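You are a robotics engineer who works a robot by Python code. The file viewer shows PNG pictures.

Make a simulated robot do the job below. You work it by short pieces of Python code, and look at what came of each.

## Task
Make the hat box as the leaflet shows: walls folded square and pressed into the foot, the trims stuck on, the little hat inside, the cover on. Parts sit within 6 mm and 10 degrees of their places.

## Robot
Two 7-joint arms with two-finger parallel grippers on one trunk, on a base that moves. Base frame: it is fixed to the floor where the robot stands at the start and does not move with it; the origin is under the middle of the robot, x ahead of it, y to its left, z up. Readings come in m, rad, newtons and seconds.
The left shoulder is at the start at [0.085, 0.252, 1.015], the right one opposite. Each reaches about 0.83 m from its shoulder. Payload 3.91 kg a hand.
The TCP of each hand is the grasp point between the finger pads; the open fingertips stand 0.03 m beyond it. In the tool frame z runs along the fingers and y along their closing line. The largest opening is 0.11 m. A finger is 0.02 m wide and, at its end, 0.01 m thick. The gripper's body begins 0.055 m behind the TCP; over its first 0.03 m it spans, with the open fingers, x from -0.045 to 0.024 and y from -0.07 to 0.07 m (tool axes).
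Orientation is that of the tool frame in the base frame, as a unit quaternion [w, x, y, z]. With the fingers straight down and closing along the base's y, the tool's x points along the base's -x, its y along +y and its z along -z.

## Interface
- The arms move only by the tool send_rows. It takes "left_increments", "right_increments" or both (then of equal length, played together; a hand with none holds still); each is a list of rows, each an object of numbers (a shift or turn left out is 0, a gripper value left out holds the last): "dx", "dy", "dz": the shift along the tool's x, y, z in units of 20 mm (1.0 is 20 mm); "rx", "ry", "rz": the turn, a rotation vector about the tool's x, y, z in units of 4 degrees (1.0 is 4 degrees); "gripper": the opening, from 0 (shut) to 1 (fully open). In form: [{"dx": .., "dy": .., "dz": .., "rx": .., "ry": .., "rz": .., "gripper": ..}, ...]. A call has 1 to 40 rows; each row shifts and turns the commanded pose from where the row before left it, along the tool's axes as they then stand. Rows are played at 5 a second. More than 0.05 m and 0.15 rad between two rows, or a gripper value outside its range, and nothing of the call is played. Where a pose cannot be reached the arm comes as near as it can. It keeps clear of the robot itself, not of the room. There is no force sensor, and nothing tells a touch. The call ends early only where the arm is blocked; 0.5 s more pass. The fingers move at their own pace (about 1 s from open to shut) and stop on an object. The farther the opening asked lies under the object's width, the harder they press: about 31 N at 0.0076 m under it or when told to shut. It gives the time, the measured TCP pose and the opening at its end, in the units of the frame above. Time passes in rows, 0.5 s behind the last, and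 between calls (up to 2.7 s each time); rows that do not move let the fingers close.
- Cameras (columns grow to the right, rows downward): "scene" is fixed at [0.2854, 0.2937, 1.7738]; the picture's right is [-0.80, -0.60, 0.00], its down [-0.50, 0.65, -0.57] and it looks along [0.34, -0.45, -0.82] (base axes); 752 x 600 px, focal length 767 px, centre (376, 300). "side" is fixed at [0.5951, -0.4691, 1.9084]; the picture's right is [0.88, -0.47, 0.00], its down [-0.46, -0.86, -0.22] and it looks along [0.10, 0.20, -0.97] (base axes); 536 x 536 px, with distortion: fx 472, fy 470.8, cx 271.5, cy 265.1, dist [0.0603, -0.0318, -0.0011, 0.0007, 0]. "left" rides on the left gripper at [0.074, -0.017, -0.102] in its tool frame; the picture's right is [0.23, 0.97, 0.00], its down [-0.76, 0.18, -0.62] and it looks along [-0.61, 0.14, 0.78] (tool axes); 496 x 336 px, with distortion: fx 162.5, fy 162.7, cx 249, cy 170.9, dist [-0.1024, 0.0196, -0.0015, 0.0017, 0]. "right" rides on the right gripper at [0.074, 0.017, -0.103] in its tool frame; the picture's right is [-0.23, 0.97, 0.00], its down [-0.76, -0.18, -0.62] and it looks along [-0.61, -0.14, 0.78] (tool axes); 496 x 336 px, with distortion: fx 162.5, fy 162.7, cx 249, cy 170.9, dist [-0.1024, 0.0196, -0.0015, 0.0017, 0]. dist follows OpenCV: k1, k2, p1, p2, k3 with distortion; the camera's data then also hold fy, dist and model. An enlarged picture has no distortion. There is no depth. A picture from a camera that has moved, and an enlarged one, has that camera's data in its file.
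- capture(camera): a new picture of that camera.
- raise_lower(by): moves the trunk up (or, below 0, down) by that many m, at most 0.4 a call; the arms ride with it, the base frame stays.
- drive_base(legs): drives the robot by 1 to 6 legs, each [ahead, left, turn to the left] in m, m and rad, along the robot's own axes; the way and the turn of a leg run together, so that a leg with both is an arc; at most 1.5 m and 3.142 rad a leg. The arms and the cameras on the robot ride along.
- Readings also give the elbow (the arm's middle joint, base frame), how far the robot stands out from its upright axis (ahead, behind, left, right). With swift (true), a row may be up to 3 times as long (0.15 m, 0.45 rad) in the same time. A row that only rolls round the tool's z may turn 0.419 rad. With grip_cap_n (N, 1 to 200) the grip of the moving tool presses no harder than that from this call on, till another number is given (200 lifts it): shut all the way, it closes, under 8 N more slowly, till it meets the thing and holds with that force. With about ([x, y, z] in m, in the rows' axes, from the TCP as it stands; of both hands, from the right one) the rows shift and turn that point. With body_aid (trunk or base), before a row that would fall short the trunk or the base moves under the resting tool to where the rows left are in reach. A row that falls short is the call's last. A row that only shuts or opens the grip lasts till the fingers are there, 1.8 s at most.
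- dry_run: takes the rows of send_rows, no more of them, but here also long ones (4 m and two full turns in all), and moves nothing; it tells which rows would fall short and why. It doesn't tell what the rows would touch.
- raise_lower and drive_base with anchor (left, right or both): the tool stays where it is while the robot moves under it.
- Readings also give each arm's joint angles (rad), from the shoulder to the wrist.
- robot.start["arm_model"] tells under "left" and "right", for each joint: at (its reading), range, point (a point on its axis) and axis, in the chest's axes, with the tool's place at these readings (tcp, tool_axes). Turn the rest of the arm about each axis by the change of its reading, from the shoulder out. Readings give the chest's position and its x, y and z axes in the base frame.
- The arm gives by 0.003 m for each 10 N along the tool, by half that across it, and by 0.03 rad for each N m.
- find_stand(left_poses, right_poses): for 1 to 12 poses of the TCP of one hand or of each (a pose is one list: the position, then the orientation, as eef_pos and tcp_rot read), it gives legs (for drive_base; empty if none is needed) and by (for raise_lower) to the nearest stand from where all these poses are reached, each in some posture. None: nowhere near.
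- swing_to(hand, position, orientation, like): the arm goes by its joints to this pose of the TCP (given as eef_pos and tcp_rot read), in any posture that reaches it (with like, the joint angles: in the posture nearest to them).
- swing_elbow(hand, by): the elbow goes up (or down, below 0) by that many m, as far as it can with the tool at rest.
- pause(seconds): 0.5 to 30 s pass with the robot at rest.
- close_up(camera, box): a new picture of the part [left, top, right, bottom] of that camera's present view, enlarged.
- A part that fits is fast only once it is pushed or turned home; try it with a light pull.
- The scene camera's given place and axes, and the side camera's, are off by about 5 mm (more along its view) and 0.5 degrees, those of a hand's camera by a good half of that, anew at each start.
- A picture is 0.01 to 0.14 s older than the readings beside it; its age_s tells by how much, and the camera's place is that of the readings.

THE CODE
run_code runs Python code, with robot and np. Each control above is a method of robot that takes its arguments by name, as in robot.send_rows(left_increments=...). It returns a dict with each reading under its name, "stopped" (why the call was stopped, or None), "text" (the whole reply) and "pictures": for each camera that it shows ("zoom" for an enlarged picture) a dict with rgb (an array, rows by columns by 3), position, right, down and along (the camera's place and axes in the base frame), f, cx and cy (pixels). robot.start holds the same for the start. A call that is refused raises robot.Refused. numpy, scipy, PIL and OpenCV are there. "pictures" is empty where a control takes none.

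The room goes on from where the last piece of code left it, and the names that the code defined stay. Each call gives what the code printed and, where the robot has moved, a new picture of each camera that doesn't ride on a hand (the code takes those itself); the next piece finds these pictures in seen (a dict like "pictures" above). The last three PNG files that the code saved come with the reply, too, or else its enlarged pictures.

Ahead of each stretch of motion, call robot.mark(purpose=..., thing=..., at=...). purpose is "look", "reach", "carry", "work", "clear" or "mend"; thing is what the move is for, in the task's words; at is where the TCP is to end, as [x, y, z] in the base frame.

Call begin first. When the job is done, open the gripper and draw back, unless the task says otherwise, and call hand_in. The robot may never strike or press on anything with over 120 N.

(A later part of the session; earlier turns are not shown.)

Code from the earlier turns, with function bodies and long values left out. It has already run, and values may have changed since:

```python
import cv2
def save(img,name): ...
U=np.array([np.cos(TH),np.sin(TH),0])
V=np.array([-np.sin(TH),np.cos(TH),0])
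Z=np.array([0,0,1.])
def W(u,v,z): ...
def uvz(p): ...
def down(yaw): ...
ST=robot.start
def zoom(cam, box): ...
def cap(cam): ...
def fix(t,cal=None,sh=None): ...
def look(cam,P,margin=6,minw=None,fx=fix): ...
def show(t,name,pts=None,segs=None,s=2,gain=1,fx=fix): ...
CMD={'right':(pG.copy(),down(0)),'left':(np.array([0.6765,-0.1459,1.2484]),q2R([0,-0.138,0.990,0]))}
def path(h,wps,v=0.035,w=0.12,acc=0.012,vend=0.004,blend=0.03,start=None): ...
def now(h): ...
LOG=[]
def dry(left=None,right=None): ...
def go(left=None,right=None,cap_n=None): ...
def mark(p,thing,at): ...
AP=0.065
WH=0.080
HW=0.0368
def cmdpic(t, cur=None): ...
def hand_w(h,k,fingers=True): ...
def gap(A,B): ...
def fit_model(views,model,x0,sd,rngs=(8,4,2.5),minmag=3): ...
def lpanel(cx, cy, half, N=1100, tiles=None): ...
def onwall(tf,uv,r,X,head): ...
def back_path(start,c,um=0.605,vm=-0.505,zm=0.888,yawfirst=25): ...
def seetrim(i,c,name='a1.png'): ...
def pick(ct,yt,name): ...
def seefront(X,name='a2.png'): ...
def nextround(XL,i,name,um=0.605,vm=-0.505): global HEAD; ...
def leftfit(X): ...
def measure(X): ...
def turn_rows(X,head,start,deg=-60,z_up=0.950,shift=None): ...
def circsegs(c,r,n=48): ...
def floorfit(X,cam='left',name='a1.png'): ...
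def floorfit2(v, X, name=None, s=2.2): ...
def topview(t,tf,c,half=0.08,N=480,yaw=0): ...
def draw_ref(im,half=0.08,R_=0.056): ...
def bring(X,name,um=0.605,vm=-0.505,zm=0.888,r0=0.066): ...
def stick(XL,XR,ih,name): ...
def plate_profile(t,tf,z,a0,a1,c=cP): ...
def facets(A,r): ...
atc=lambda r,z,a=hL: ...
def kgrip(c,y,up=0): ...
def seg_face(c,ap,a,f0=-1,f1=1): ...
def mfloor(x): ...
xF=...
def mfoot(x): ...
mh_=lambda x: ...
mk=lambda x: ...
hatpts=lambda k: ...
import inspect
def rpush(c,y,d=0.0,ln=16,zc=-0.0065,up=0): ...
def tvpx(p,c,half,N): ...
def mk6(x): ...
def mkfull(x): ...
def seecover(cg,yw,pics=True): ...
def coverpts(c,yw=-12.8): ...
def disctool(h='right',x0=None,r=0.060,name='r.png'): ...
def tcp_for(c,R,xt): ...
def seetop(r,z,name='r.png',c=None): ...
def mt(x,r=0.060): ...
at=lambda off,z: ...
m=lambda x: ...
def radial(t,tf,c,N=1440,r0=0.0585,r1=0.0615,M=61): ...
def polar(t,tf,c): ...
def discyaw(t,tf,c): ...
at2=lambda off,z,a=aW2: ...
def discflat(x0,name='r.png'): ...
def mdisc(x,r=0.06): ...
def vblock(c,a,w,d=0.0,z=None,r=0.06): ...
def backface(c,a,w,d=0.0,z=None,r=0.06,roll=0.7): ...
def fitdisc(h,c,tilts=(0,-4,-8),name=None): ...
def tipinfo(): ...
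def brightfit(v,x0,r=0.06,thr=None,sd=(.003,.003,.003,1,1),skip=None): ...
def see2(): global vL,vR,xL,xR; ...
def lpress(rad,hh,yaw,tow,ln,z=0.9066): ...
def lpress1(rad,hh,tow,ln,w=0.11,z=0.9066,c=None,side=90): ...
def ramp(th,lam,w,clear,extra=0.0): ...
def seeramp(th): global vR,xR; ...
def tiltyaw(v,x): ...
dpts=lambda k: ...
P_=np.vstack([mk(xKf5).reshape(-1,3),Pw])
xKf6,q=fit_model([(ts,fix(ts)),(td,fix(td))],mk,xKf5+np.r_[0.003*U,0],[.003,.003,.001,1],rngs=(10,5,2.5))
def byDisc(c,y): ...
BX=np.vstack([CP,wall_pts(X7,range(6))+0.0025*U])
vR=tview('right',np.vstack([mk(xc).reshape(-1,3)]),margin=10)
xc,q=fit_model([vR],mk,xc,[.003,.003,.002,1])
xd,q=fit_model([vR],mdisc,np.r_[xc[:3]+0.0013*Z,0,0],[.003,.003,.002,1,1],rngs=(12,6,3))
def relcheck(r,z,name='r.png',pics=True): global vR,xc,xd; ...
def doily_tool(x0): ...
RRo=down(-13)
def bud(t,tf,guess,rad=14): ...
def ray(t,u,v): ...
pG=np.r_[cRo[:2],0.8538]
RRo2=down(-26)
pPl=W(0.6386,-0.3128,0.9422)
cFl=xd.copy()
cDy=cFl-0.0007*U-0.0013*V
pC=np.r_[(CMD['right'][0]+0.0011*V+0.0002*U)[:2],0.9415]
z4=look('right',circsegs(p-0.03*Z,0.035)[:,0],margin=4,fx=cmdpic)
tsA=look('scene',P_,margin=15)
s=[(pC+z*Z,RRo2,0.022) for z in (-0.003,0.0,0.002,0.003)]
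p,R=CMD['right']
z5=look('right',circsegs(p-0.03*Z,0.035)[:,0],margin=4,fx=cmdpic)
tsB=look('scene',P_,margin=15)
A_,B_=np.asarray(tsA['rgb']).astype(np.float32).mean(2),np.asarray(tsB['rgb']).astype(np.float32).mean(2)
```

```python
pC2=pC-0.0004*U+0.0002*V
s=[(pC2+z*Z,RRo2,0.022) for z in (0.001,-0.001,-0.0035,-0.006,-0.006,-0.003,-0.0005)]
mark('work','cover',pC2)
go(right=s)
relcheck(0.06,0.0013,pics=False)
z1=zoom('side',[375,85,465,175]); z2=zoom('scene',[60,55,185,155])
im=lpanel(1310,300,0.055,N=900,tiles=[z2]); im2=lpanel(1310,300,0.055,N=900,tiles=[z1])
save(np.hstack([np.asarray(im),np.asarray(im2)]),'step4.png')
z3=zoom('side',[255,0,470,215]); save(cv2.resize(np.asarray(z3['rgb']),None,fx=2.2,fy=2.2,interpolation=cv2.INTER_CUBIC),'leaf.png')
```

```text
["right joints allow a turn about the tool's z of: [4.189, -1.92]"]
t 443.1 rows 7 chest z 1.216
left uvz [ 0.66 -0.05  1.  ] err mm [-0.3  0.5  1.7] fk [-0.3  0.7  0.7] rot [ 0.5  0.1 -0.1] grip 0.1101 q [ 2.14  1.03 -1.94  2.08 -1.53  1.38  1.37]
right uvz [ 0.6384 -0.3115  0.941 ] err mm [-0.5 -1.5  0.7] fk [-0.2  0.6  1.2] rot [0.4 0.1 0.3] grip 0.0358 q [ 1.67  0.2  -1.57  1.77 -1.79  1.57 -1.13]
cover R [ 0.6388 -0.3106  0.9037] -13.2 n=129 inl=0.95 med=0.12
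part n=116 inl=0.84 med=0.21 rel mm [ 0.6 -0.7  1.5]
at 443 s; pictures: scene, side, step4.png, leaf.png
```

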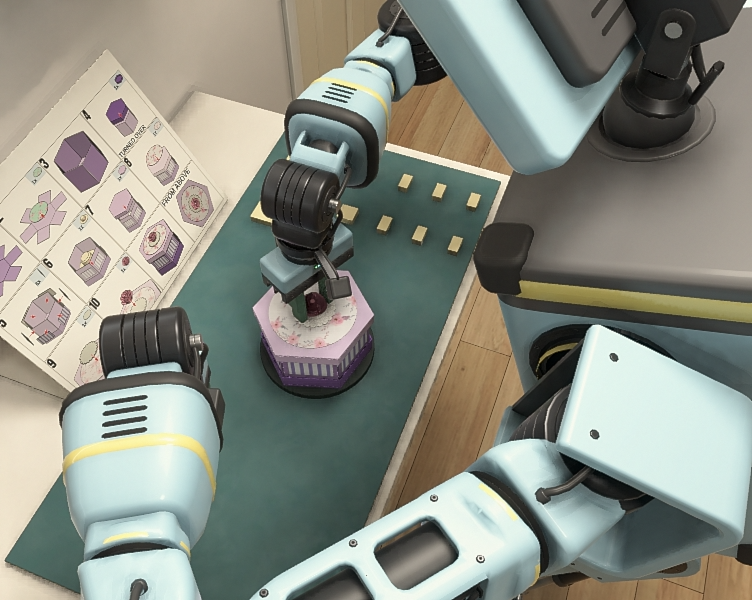

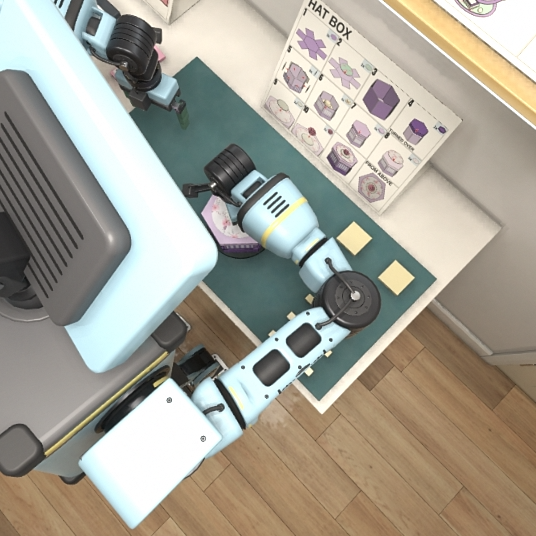

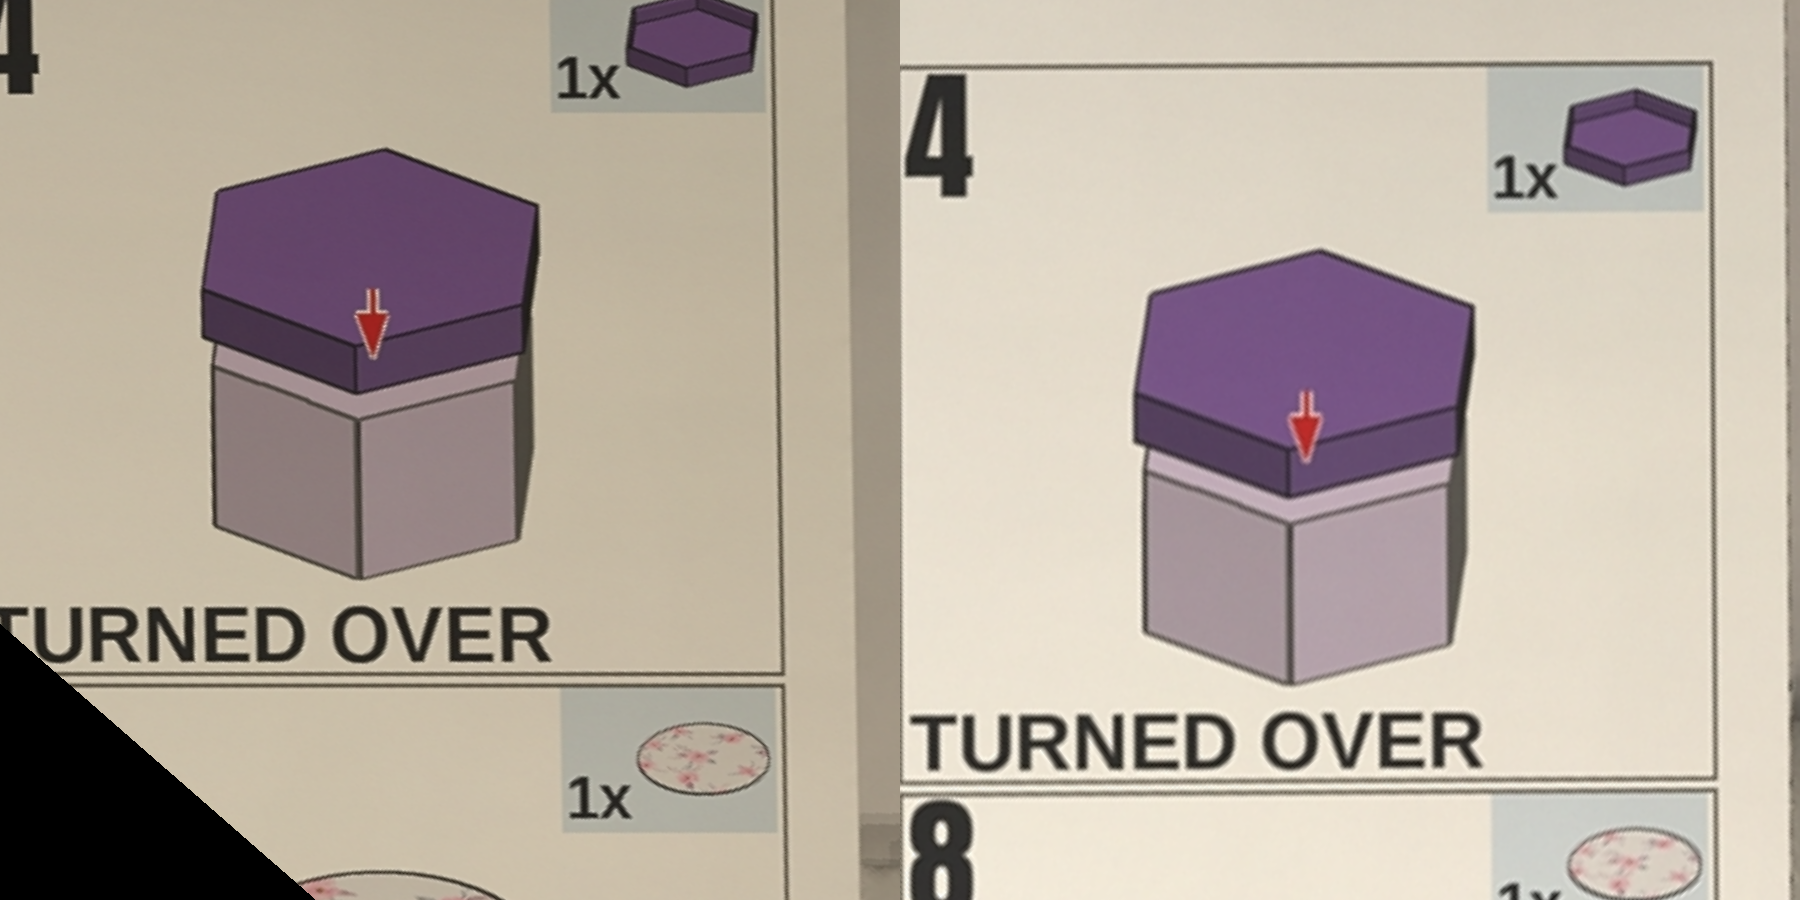

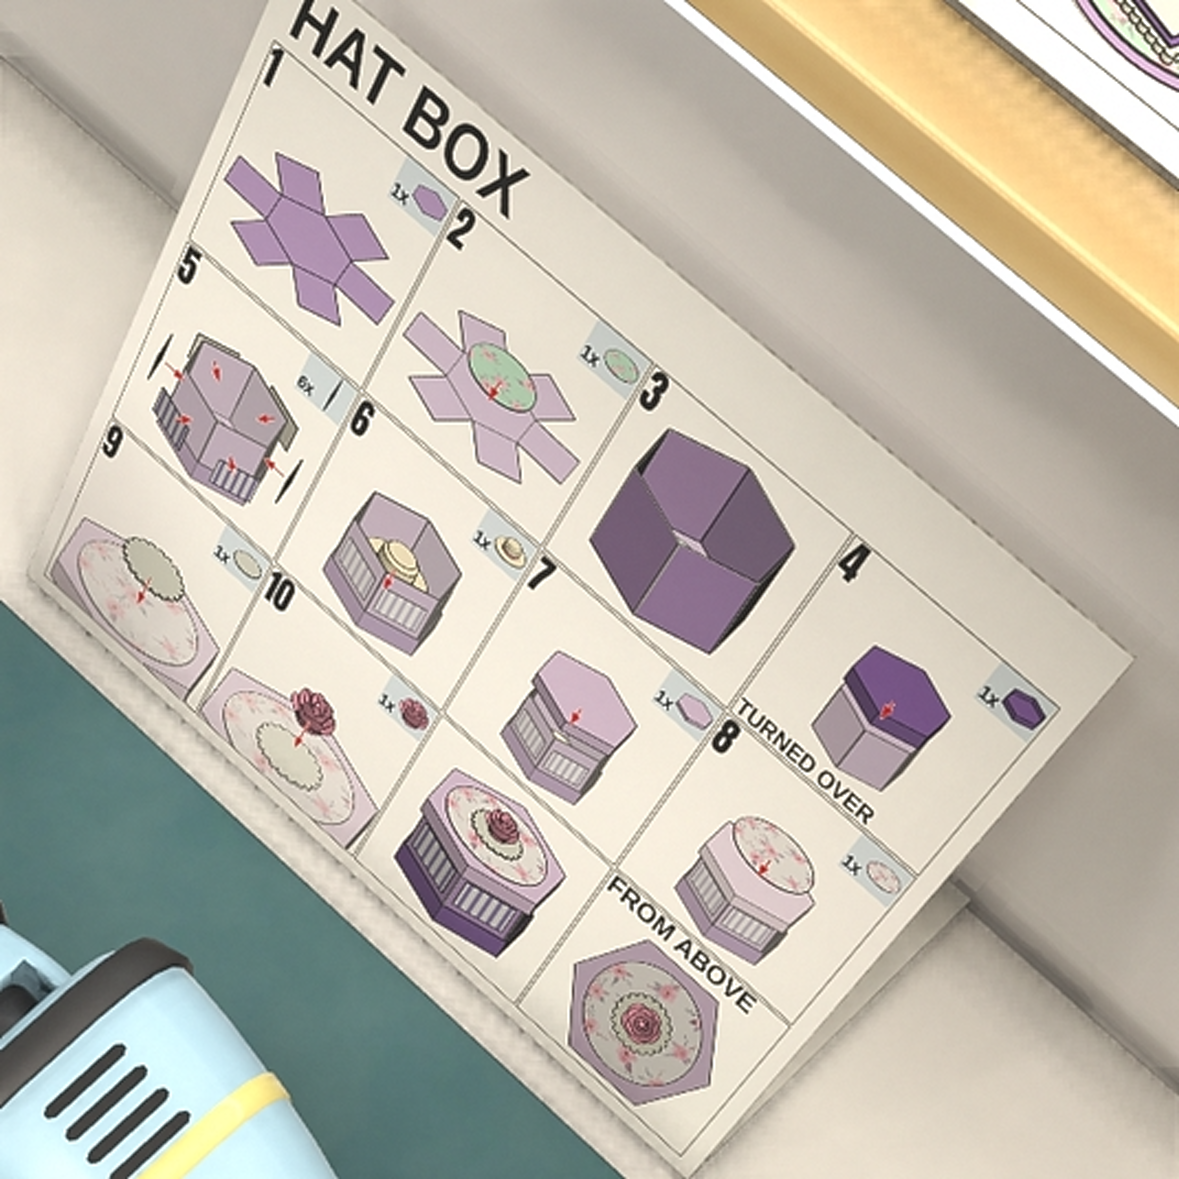

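```python
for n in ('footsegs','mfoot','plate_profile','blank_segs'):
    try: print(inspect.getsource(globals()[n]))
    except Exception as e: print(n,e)
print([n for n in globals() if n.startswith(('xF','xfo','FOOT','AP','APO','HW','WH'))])
print(len(LOG))
for i in range(0,len(LOG),1):
    c,s_=LOG[i]
    if s_['t']<215: print(i,s_['t'],'L',np.round(uvz(c['left'][0]),3),round(s_['left_grip_width'],3),'R',np.round(uvz(c['right'][0]),3),round(s_['right_grip_width'],3))
```

```text
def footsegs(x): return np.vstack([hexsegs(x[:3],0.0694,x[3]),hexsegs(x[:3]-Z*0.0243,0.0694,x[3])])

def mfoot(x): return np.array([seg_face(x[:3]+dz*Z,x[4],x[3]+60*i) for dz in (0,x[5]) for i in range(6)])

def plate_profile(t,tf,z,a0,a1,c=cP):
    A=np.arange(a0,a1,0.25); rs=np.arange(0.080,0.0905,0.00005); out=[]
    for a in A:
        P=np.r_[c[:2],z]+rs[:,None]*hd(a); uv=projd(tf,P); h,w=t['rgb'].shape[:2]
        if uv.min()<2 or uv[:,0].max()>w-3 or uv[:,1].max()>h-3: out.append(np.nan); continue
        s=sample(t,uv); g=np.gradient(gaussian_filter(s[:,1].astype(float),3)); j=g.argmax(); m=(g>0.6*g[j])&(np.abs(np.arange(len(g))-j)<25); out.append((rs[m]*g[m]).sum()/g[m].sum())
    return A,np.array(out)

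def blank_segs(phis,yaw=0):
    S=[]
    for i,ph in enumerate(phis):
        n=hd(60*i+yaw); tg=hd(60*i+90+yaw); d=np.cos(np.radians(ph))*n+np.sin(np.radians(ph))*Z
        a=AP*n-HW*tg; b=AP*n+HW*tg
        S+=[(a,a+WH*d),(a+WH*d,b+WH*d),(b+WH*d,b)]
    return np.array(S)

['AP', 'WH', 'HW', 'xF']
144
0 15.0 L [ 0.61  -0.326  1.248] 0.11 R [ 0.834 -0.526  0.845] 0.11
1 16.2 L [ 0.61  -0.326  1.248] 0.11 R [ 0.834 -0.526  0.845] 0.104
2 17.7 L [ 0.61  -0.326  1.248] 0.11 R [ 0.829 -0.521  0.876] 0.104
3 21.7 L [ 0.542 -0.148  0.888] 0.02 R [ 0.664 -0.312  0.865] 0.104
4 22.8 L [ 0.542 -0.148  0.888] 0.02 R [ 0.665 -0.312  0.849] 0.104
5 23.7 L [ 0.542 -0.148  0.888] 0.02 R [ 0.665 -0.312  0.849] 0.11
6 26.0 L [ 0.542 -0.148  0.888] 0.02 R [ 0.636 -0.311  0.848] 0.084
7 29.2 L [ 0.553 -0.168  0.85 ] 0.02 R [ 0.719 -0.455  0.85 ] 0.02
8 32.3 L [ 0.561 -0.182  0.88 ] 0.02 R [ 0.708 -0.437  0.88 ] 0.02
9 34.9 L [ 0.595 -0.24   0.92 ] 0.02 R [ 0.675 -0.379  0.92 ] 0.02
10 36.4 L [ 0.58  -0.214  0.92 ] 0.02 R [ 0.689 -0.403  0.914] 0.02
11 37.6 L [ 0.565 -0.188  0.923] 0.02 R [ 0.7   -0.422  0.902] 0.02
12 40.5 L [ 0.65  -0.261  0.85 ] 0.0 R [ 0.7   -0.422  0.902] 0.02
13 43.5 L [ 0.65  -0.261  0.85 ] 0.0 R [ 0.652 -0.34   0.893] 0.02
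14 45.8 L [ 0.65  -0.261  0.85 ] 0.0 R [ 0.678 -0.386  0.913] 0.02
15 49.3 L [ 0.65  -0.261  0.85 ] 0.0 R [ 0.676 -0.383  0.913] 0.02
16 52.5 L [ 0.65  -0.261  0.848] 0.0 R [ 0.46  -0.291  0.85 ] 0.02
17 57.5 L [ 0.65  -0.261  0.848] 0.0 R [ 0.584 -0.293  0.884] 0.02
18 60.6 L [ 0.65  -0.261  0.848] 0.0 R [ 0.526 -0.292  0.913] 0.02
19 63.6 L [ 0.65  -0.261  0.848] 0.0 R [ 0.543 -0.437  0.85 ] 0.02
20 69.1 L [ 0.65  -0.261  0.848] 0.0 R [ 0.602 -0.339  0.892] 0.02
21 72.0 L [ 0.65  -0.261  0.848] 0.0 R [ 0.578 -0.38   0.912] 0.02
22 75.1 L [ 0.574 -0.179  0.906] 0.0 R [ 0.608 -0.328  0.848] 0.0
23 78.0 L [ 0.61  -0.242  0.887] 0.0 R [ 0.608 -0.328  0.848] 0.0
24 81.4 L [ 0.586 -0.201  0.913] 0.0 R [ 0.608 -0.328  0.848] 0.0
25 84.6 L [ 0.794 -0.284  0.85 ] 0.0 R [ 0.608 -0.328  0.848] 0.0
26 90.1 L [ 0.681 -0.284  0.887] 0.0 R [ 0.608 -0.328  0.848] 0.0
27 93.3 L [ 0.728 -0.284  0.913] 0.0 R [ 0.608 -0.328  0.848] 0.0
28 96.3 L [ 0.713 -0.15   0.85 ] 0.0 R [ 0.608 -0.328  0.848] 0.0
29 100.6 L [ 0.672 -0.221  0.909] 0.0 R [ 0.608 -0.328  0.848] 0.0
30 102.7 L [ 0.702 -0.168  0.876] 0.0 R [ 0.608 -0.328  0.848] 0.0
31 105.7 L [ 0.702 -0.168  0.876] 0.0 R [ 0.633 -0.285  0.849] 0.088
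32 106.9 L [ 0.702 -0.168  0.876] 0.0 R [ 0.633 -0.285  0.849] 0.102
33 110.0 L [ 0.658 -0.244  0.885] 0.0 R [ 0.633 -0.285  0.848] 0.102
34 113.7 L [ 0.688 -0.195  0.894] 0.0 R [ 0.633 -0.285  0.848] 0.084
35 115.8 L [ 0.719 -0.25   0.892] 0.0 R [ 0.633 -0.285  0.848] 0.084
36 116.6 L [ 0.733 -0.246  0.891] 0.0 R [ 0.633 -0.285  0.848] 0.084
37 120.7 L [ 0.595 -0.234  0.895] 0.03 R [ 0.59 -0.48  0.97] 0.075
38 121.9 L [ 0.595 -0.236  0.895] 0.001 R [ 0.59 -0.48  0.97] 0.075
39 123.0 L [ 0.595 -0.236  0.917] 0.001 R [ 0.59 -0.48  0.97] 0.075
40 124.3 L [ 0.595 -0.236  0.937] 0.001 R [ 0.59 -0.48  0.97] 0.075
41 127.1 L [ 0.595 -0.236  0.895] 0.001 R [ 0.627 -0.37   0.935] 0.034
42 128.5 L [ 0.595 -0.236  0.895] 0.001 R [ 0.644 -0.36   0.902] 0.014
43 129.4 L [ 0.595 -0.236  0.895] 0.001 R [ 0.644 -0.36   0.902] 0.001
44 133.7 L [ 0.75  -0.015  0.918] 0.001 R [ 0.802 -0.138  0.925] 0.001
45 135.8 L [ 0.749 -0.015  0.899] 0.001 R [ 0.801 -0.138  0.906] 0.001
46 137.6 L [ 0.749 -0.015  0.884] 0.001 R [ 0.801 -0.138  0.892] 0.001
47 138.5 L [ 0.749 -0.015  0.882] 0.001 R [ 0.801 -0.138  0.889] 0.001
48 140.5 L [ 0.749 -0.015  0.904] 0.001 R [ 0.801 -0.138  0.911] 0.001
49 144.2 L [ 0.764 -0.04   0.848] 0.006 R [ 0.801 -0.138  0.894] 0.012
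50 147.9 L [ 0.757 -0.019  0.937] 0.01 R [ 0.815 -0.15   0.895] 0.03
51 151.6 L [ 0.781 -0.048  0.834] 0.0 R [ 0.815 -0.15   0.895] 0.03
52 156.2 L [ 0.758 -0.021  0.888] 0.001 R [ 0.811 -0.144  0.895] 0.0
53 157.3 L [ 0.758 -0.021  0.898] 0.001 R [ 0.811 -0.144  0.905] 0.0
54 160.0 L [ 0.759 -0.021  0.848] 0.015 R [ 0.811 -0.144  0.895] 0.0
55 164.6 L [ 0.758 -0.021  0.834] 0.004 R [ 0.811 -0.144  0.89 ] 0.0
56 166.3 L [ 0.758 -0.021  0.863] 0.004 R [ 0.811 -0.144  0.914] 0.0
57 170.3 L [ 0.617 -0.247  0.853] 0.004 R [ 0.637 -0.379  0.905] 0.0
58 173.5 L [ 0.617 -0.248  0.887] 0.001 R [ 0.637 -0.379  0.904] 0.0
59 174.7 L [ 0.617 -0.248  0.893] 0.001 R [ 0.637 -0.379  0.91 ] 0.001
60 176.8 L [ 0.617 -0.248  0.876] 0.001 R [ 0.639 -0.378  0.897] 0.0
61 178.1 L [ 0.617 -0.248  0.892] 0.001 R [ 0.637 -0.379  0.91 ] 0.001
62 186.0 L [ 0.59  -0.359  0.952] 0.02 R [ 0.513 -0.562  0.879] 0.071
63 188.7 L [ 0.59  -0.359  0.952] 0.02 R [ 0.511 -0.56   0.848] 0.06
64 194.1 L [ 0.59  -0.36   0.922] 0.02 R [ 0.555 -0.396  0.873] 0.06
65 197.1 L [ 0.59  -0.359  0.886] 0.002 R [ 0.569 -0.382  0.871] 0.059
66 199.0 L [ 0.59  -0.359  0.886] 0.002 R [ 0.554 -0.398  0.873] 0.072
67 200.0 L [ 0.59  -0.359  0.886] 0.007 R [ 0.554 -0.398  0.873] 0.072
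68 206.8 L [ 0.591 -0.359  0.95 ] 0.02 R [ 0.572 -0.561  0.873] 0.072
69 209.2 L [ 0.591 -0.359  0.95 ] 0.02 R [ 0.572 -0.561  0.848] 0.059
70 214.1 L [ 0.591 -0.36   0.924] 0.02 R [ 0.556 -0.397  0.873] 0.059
at 443 s; pictures: none, as the robot has not moved
```

```python
print(uvz(xF[:3]),xF[3:],AP,HW,WH)
ts=look('scene',P_,margin=15); td=look('side',P_,margin=10)
cF=xF[:3]+0.0025*U
for nm in [n for n in globals() if n.startswith('x') and isinstance(globals()[n],np.ndarray) and globals()[n].shape==(6,) and abs(globals()[n][4]-0.07)<0.005]: print(nm,uvz(globals()[nm][:3]),globals()[nm][3:])
best=None
for ztop in (0.838,0.842,0.845):
    x0=np.r_[cF[:2],ztop,-12.7,0.0694,0.820-ztop]
    x,q=fit_model([(ts,fix(ts),[1,2,3,7,8,9]),(td,fix(td),[3,4,9,10])],mfoot,x0,[.002,.002,.002,1,.001,.002],rngs=(6,3,2)); print(uvz(x[:3]),x[3:].round(4),q)
show(ts,'sc.png',segs=list(mfoot(x)),s=1.6,gain=1.5); show(ts,'sc0.png',s=1.6,gain=1.7); show(td,'sd.png',s=2,gain=1.3)
```

```text
[ 0.6357 -0.3124  0.8226] [-12.7819   0.0646] 0.065 0.0368 0.08
xT [ 0.6367 -0.3124  0.8165] [-12.6704   0.0686   0.0244]
[ 0.6387 -0.3115  0.8422] [-12.5452   0.0688  -0.0242] n=293 inl=0.69 med=0.24
[ 0.6387 -0.3114  0.8422] [-12.5445   0.0688  -0.0242] n=294 inl=0.68 med=0.23
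[ 0.6387 -0.3114  0.8423] [-12.547    0.0688  -0.0242] n=295 inl=0.68 med=0.23
at 443 s; pictures: sc.png, sc0.png, sd.png
```

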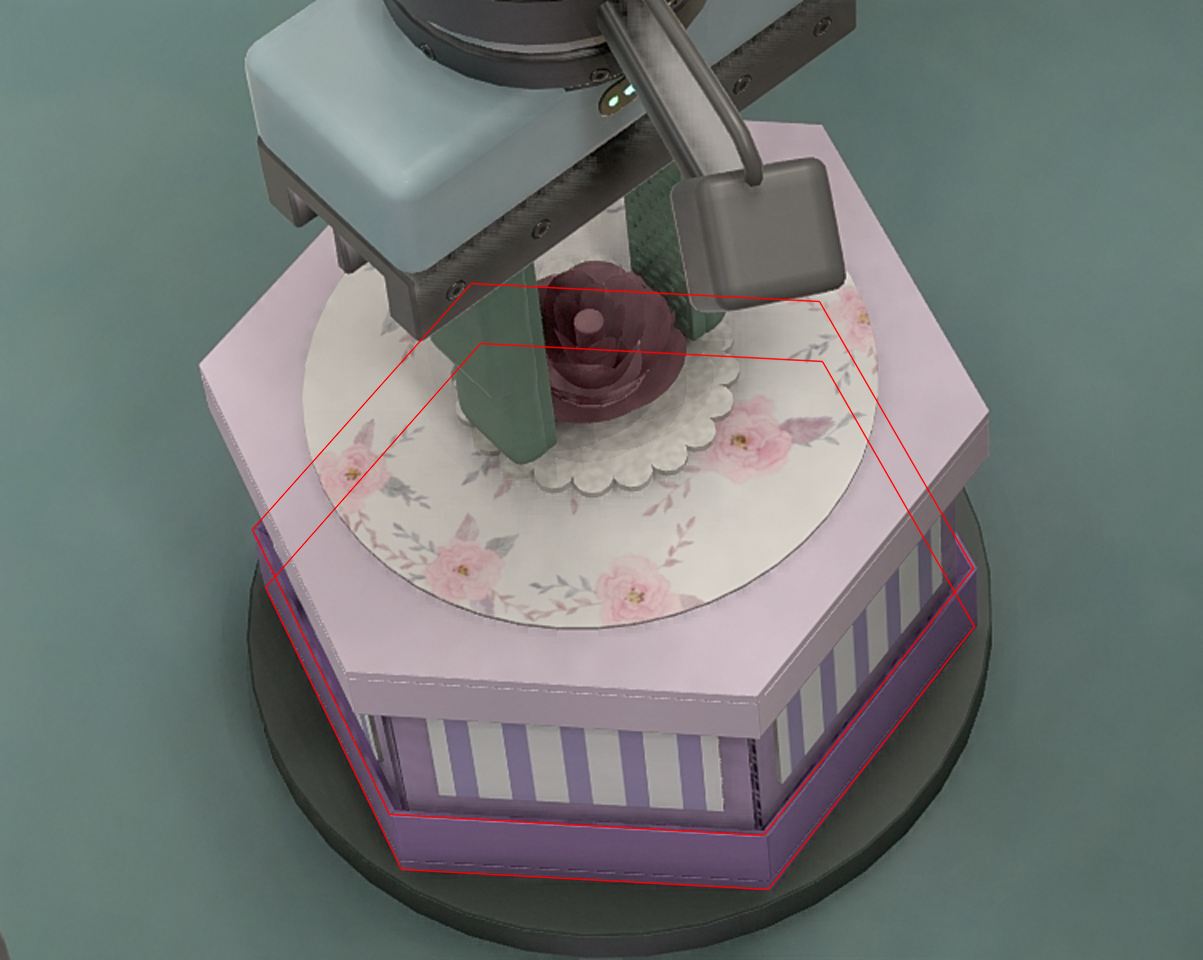

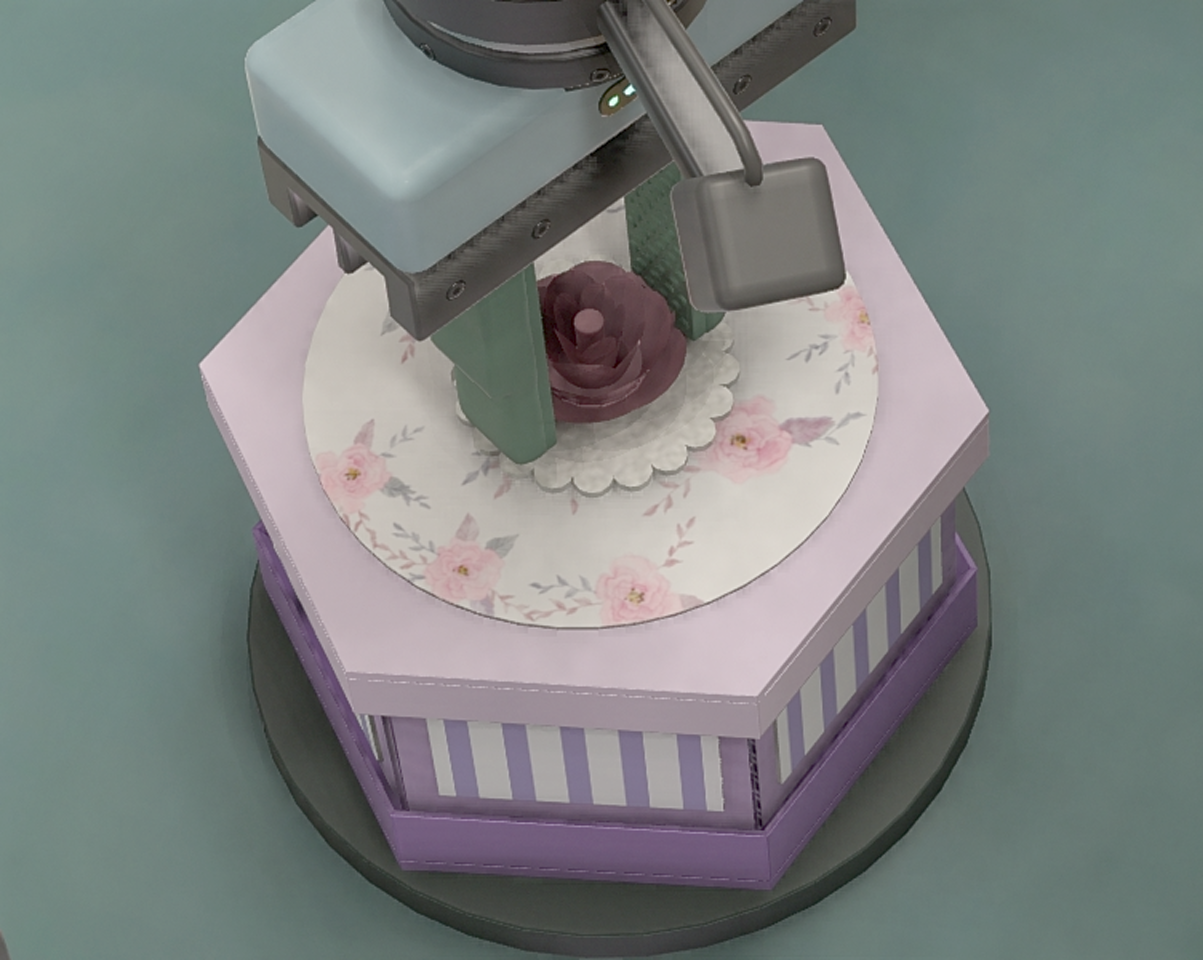

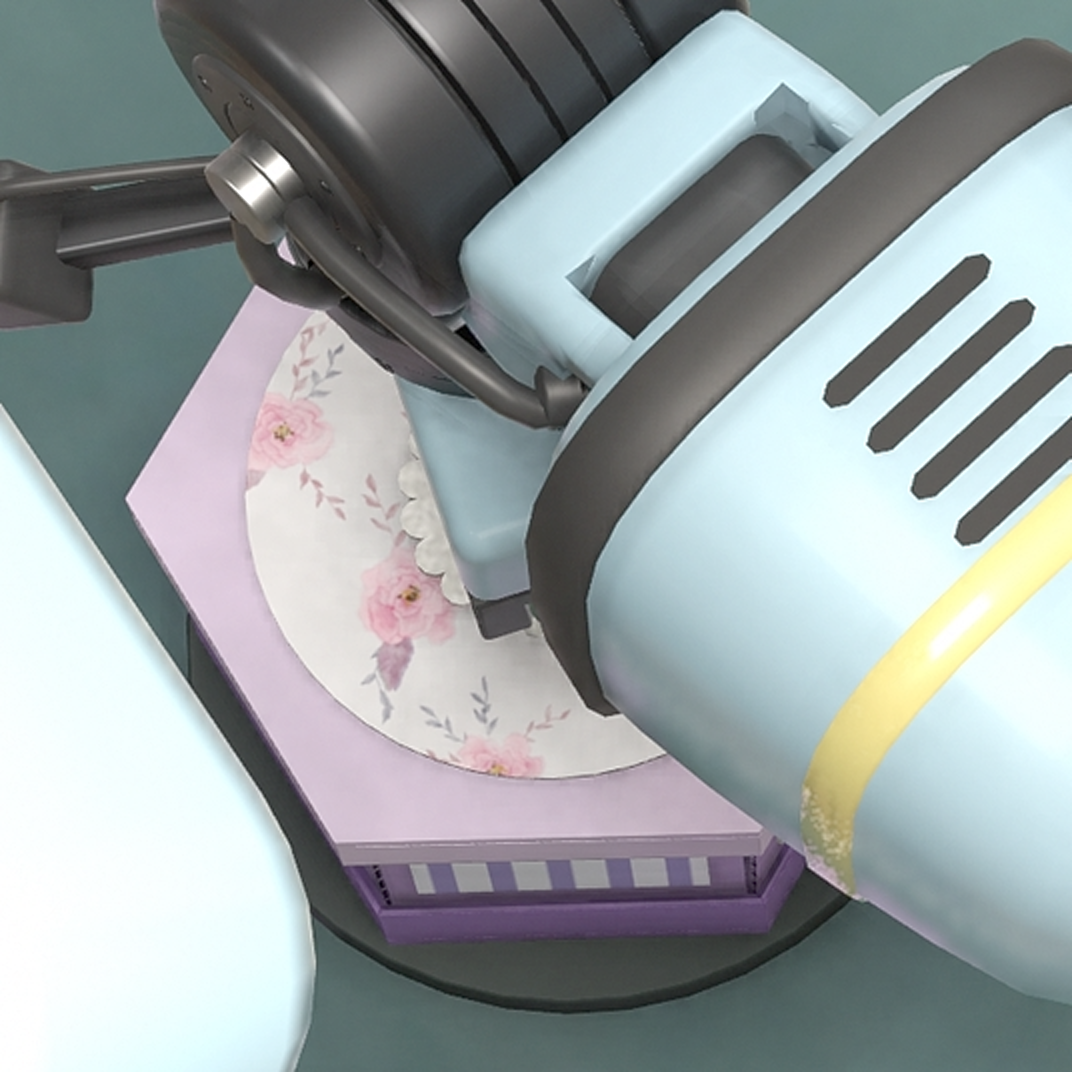

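```python
k0=now('right'); pEnd=W(0.58,-0.56,1.03)
s=[(k0[0],k0[1],0.05)]*2
s+=path('right',[(k0[0]+0.05*Z,k0[1],0.056),(W(0.615,-0.42,1.02),k0[1],0.09),(pEnd,down(-35),0.11)],v=0.035,acc=0.008,vend=0.004,blend=0.025,start=s[-1])
print([np.round(uvz(k[0]),3).tolist() for k in s[:8]]); dry(right=s)
mark('clear','hat box',pEnd)
go(right=s,cap_n=200)
ts=look('scene',P_,margin=15); td=look('side',P_,margin=10); vs=[(ts,fix(ts)),(td,fix(td))]
xk,q=fit_model(vs,mk,xKf6,[.003,.003,.002,1],rngs=(8,4,2.5)); print('cover',uvz(xk[:3]),xk[3].round(1),q)
xw2,q=fit_model(vs,lambda x:circsegs(x[:3],0.06),xk[:3]+0.0014*Z,[.003,.003,.0005],rngs=(8,4,2.5)); print('floral disc rel',(np.array([(xw2-xk[:3])@e for e in(U,V,Z)])*1000).round(1),q,discyaw(td,fix(td),xw2))
im=np.ascontiguousarray(topview(td,fix(td),xk[:3]+0.003*Z,0.09,1000,-13)); save(im,'top.png')
show(ts,'sc.png',pts={'':xk[:3]+0.0225*Z},s=1.5,gain=1.15); show(td,'sd.png',pts={'':xk[:3]+0.0225*Z},s=1.9)
```

```text
[[0.638, -0.312, 0.941], [0.638, -0.312, 0.941], [0.638, -0.312, 0.946], [0.638, -0.312, 0.956], [0.638, -0.312, 0.972], [0.637, -0.318, 0.989], [0.632, -0.343, 0.999], [0.625, -0.376, 1.008]]
every row is in reach
["right joints allow a turn about the tool's z of: [4.189, -1.745]"]
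t 446.9 rows 16 chest z 1.2158
left uvz [ 0.66 -0.05  1.  ] err mm [-0.6  0.5  1.8] fk [-0.1  0.7  1.4] rot [ 0.5  0.1 -0.1] grip 0.1101 q [ 2.14  1.03 -1.94  2.08 -1.53  1.39  1.37]
right uvz [ 0.58 -0.56  1.03] err mm [-0.2 -1.1  0.1] fk [-0.5 -0.7 -1. ] rot [ 0.2 -0.1  0.3] grip 0.1086 q [ 1.74  1.02 -1.38  2.37 -1.57  1.67 -1.2 ]
cover [ 0.6383 -0.3122  0.9053] -12.9 n=425 inl=0.92 med=0.35
floral disc rel [ 0.6 -0.7  1.5] n=288 inl=0.94 med=0.22 (np.float32(-12.390503), np.float32(0.63183933))
at 447 s; pictures: scene, side, top.png, sc.png, sd.png
```

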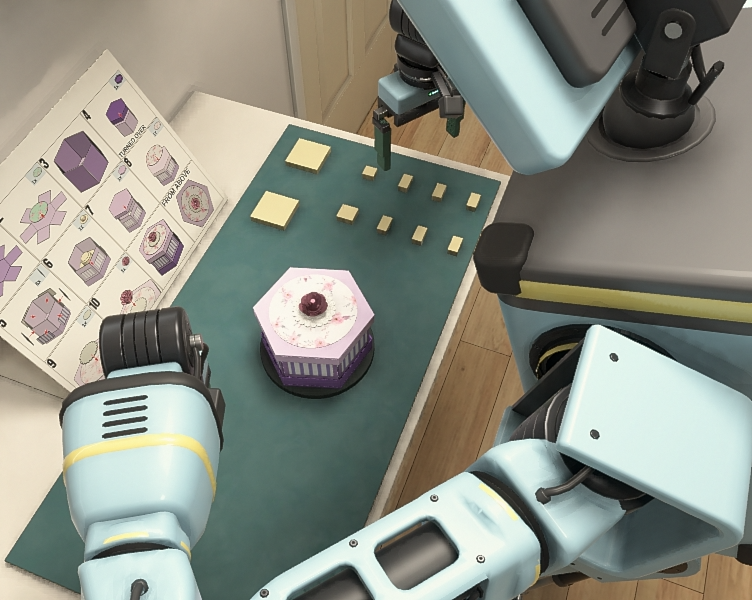

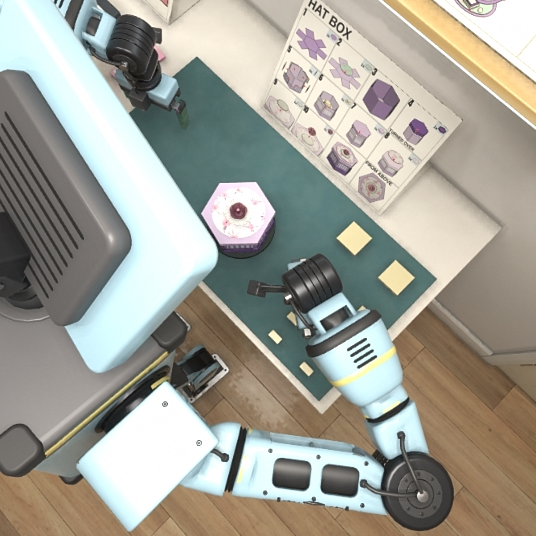

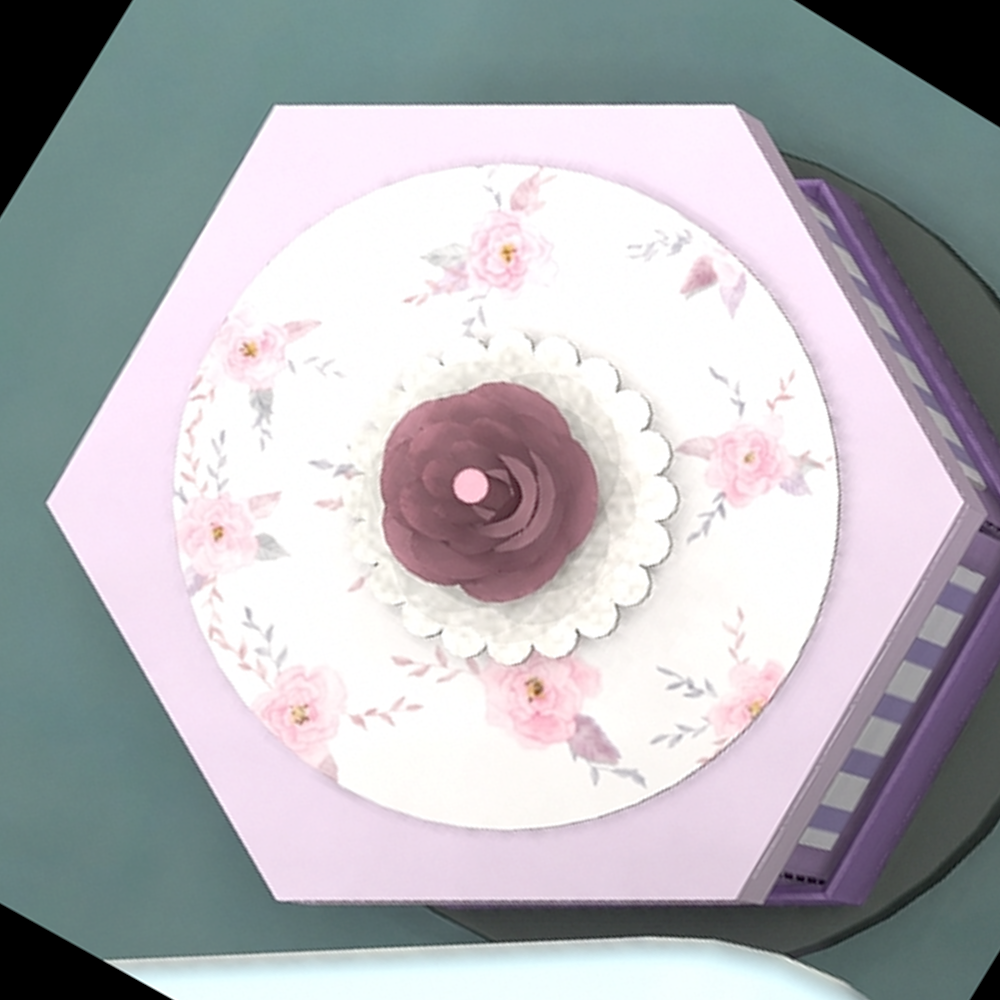

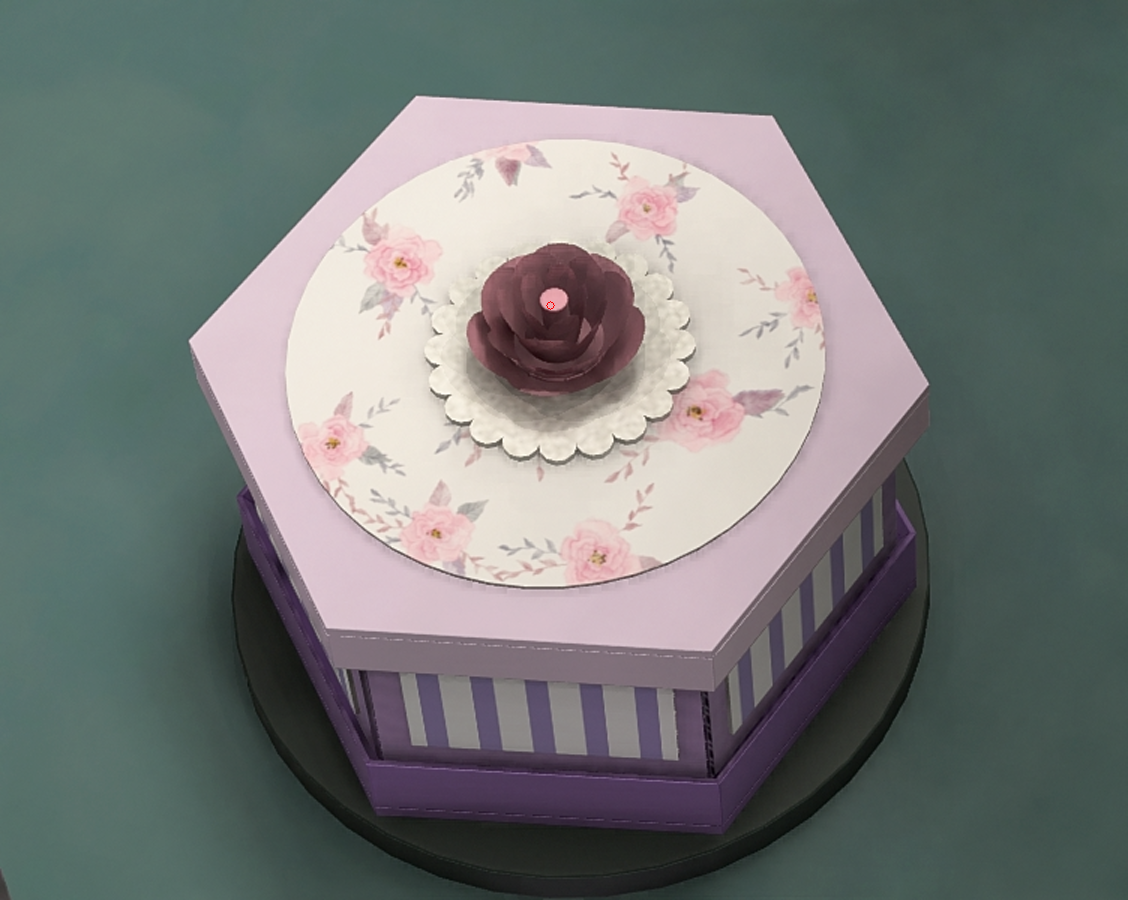

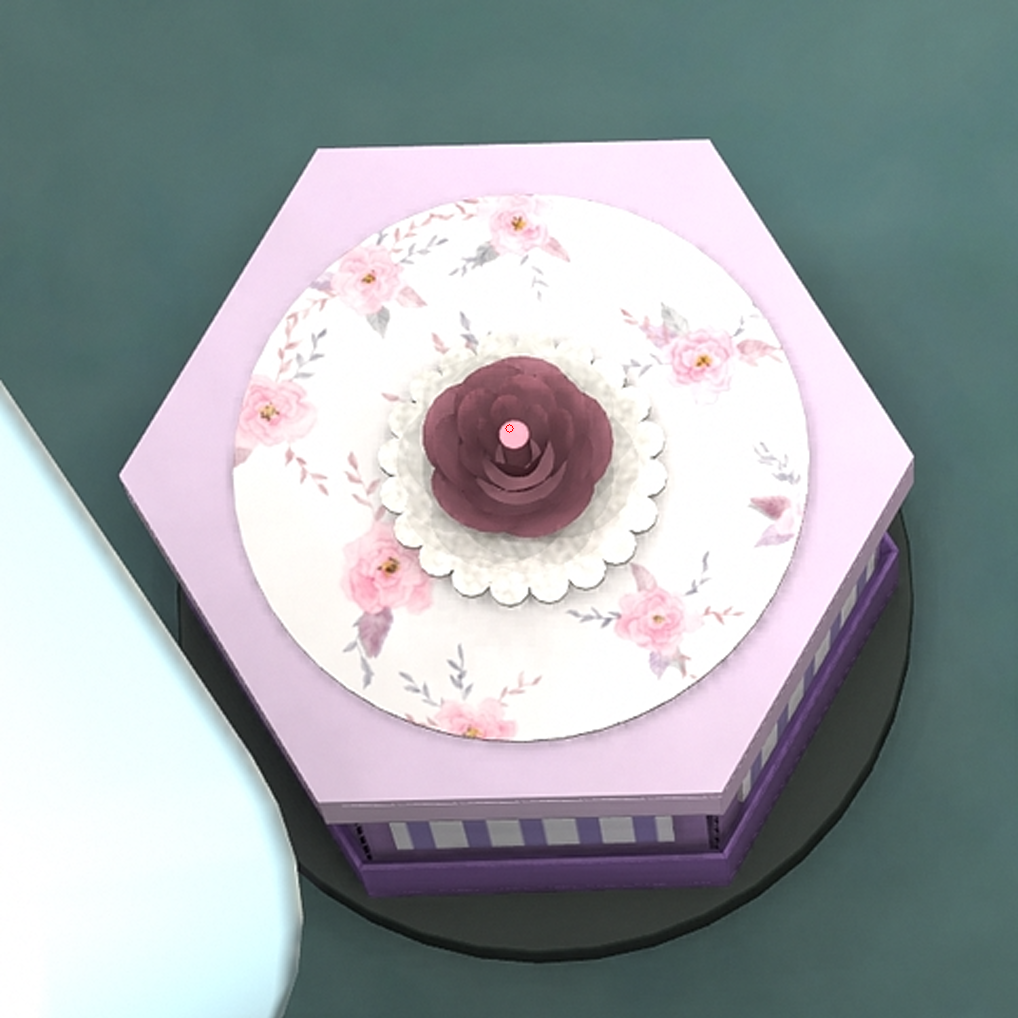

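```python
outs=[]
for cam in ('scene','side'):
    A_=np.asarray(robot.start['pictures'][cam]['rgb']).astype(np.float32).mean(2); B_=np.asarray(cap(cam)['rgb']).astype(np.float32).mean(2)
    save(cv2.resize(np.clip(np.stack([A_,B_,B_],2),0,255).astype(np.uint8),None,fx=1.7 if cam=='scene' else 2,fy=1.7 if cam=='scene' else 2,interpolation=cv2.INTER_CUBIC),cam+'_diff.png')
print(round(ST['left_grip_width'],4),round(ST['right_grip_width'],4),gap(hand_w('left',now('left')),BX),gap(hand_w('right',now('right')),BX))
```

```text
0.1101 0.1086 135 143
at 447 s; pictures: scene_diff.png, side_diff.png
```

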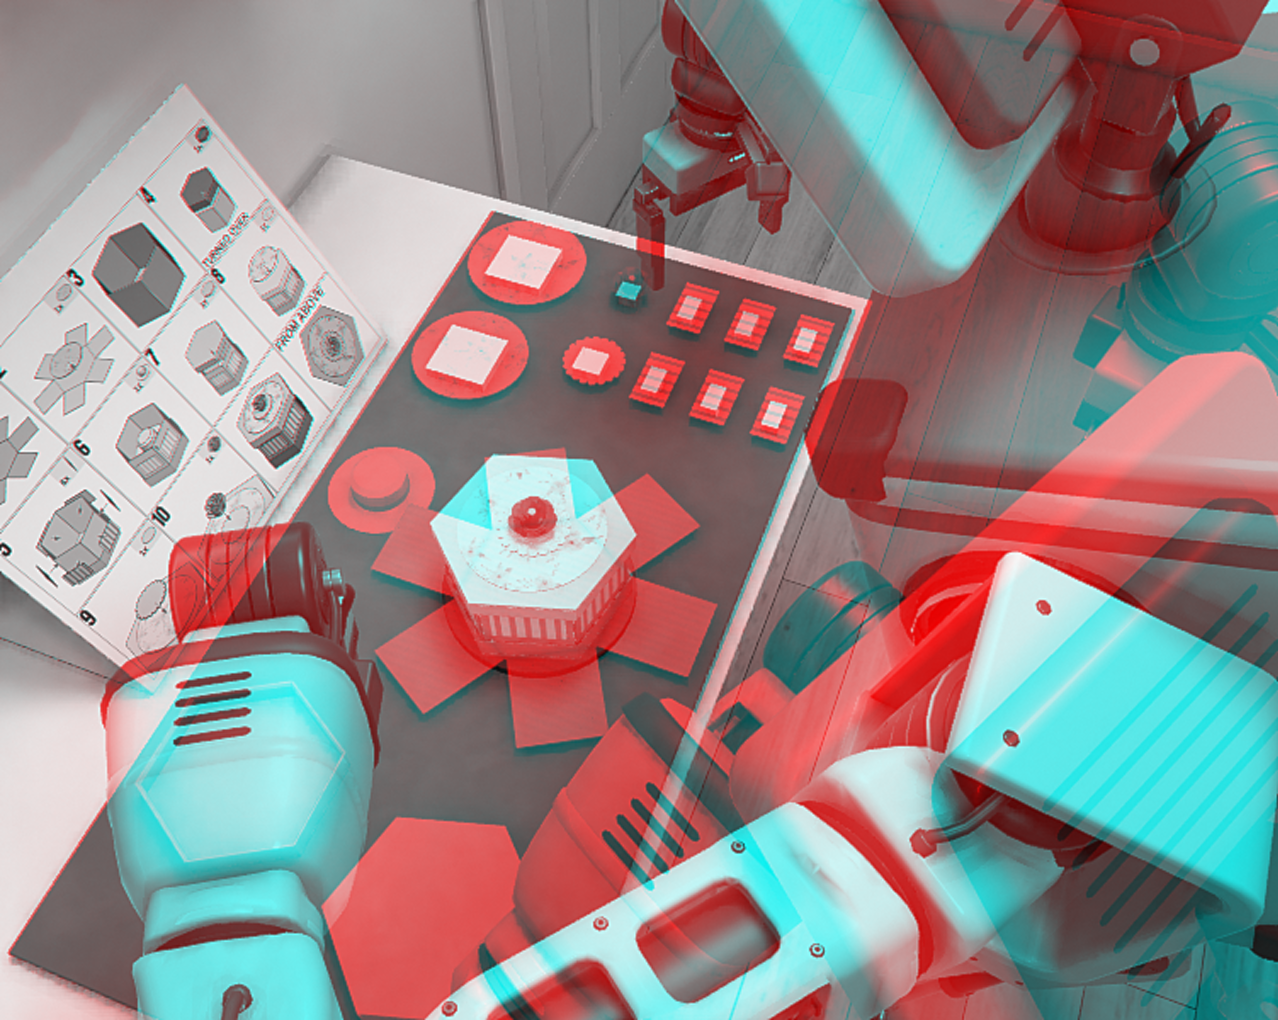

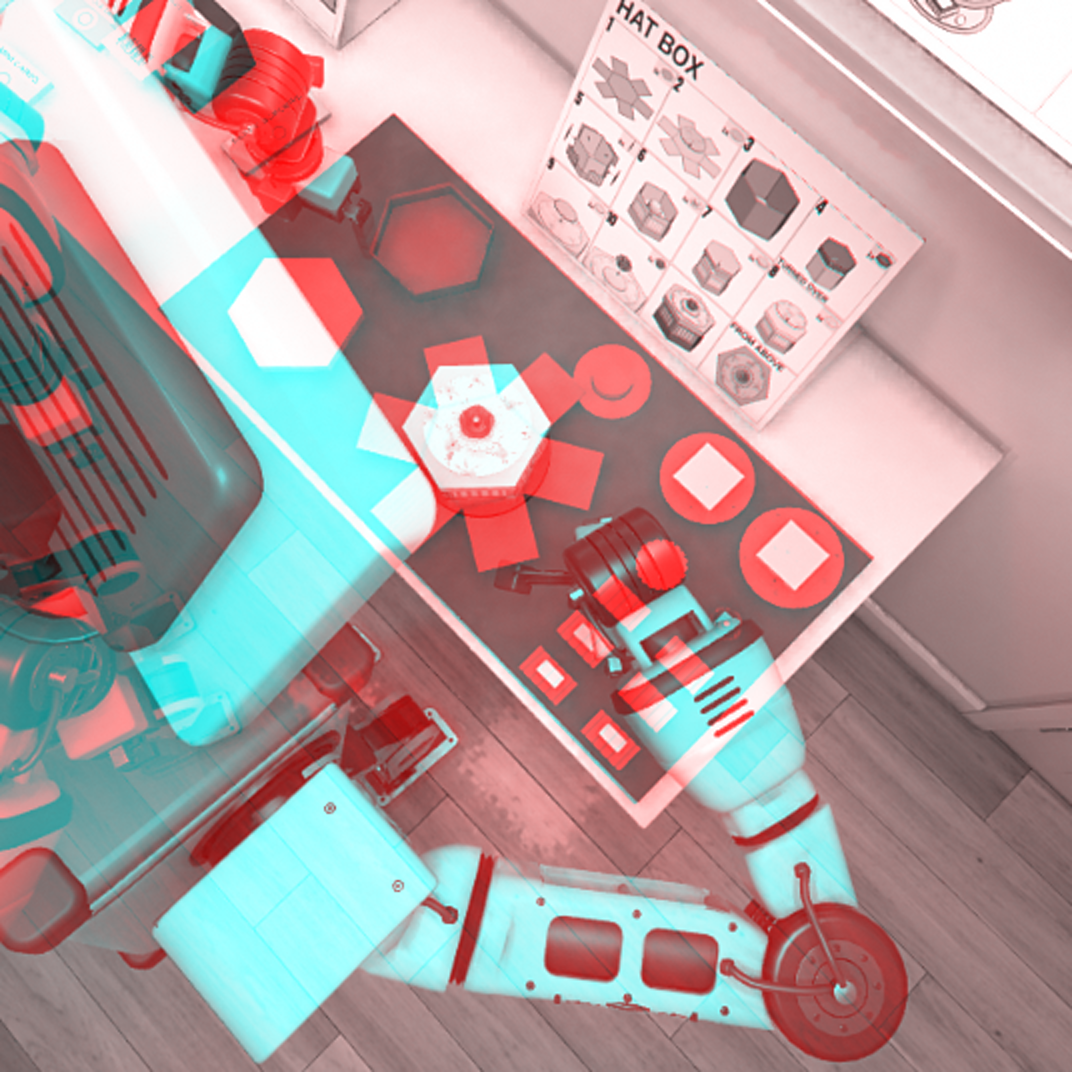

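Request:
hand_in()

```text
Handed in.
```

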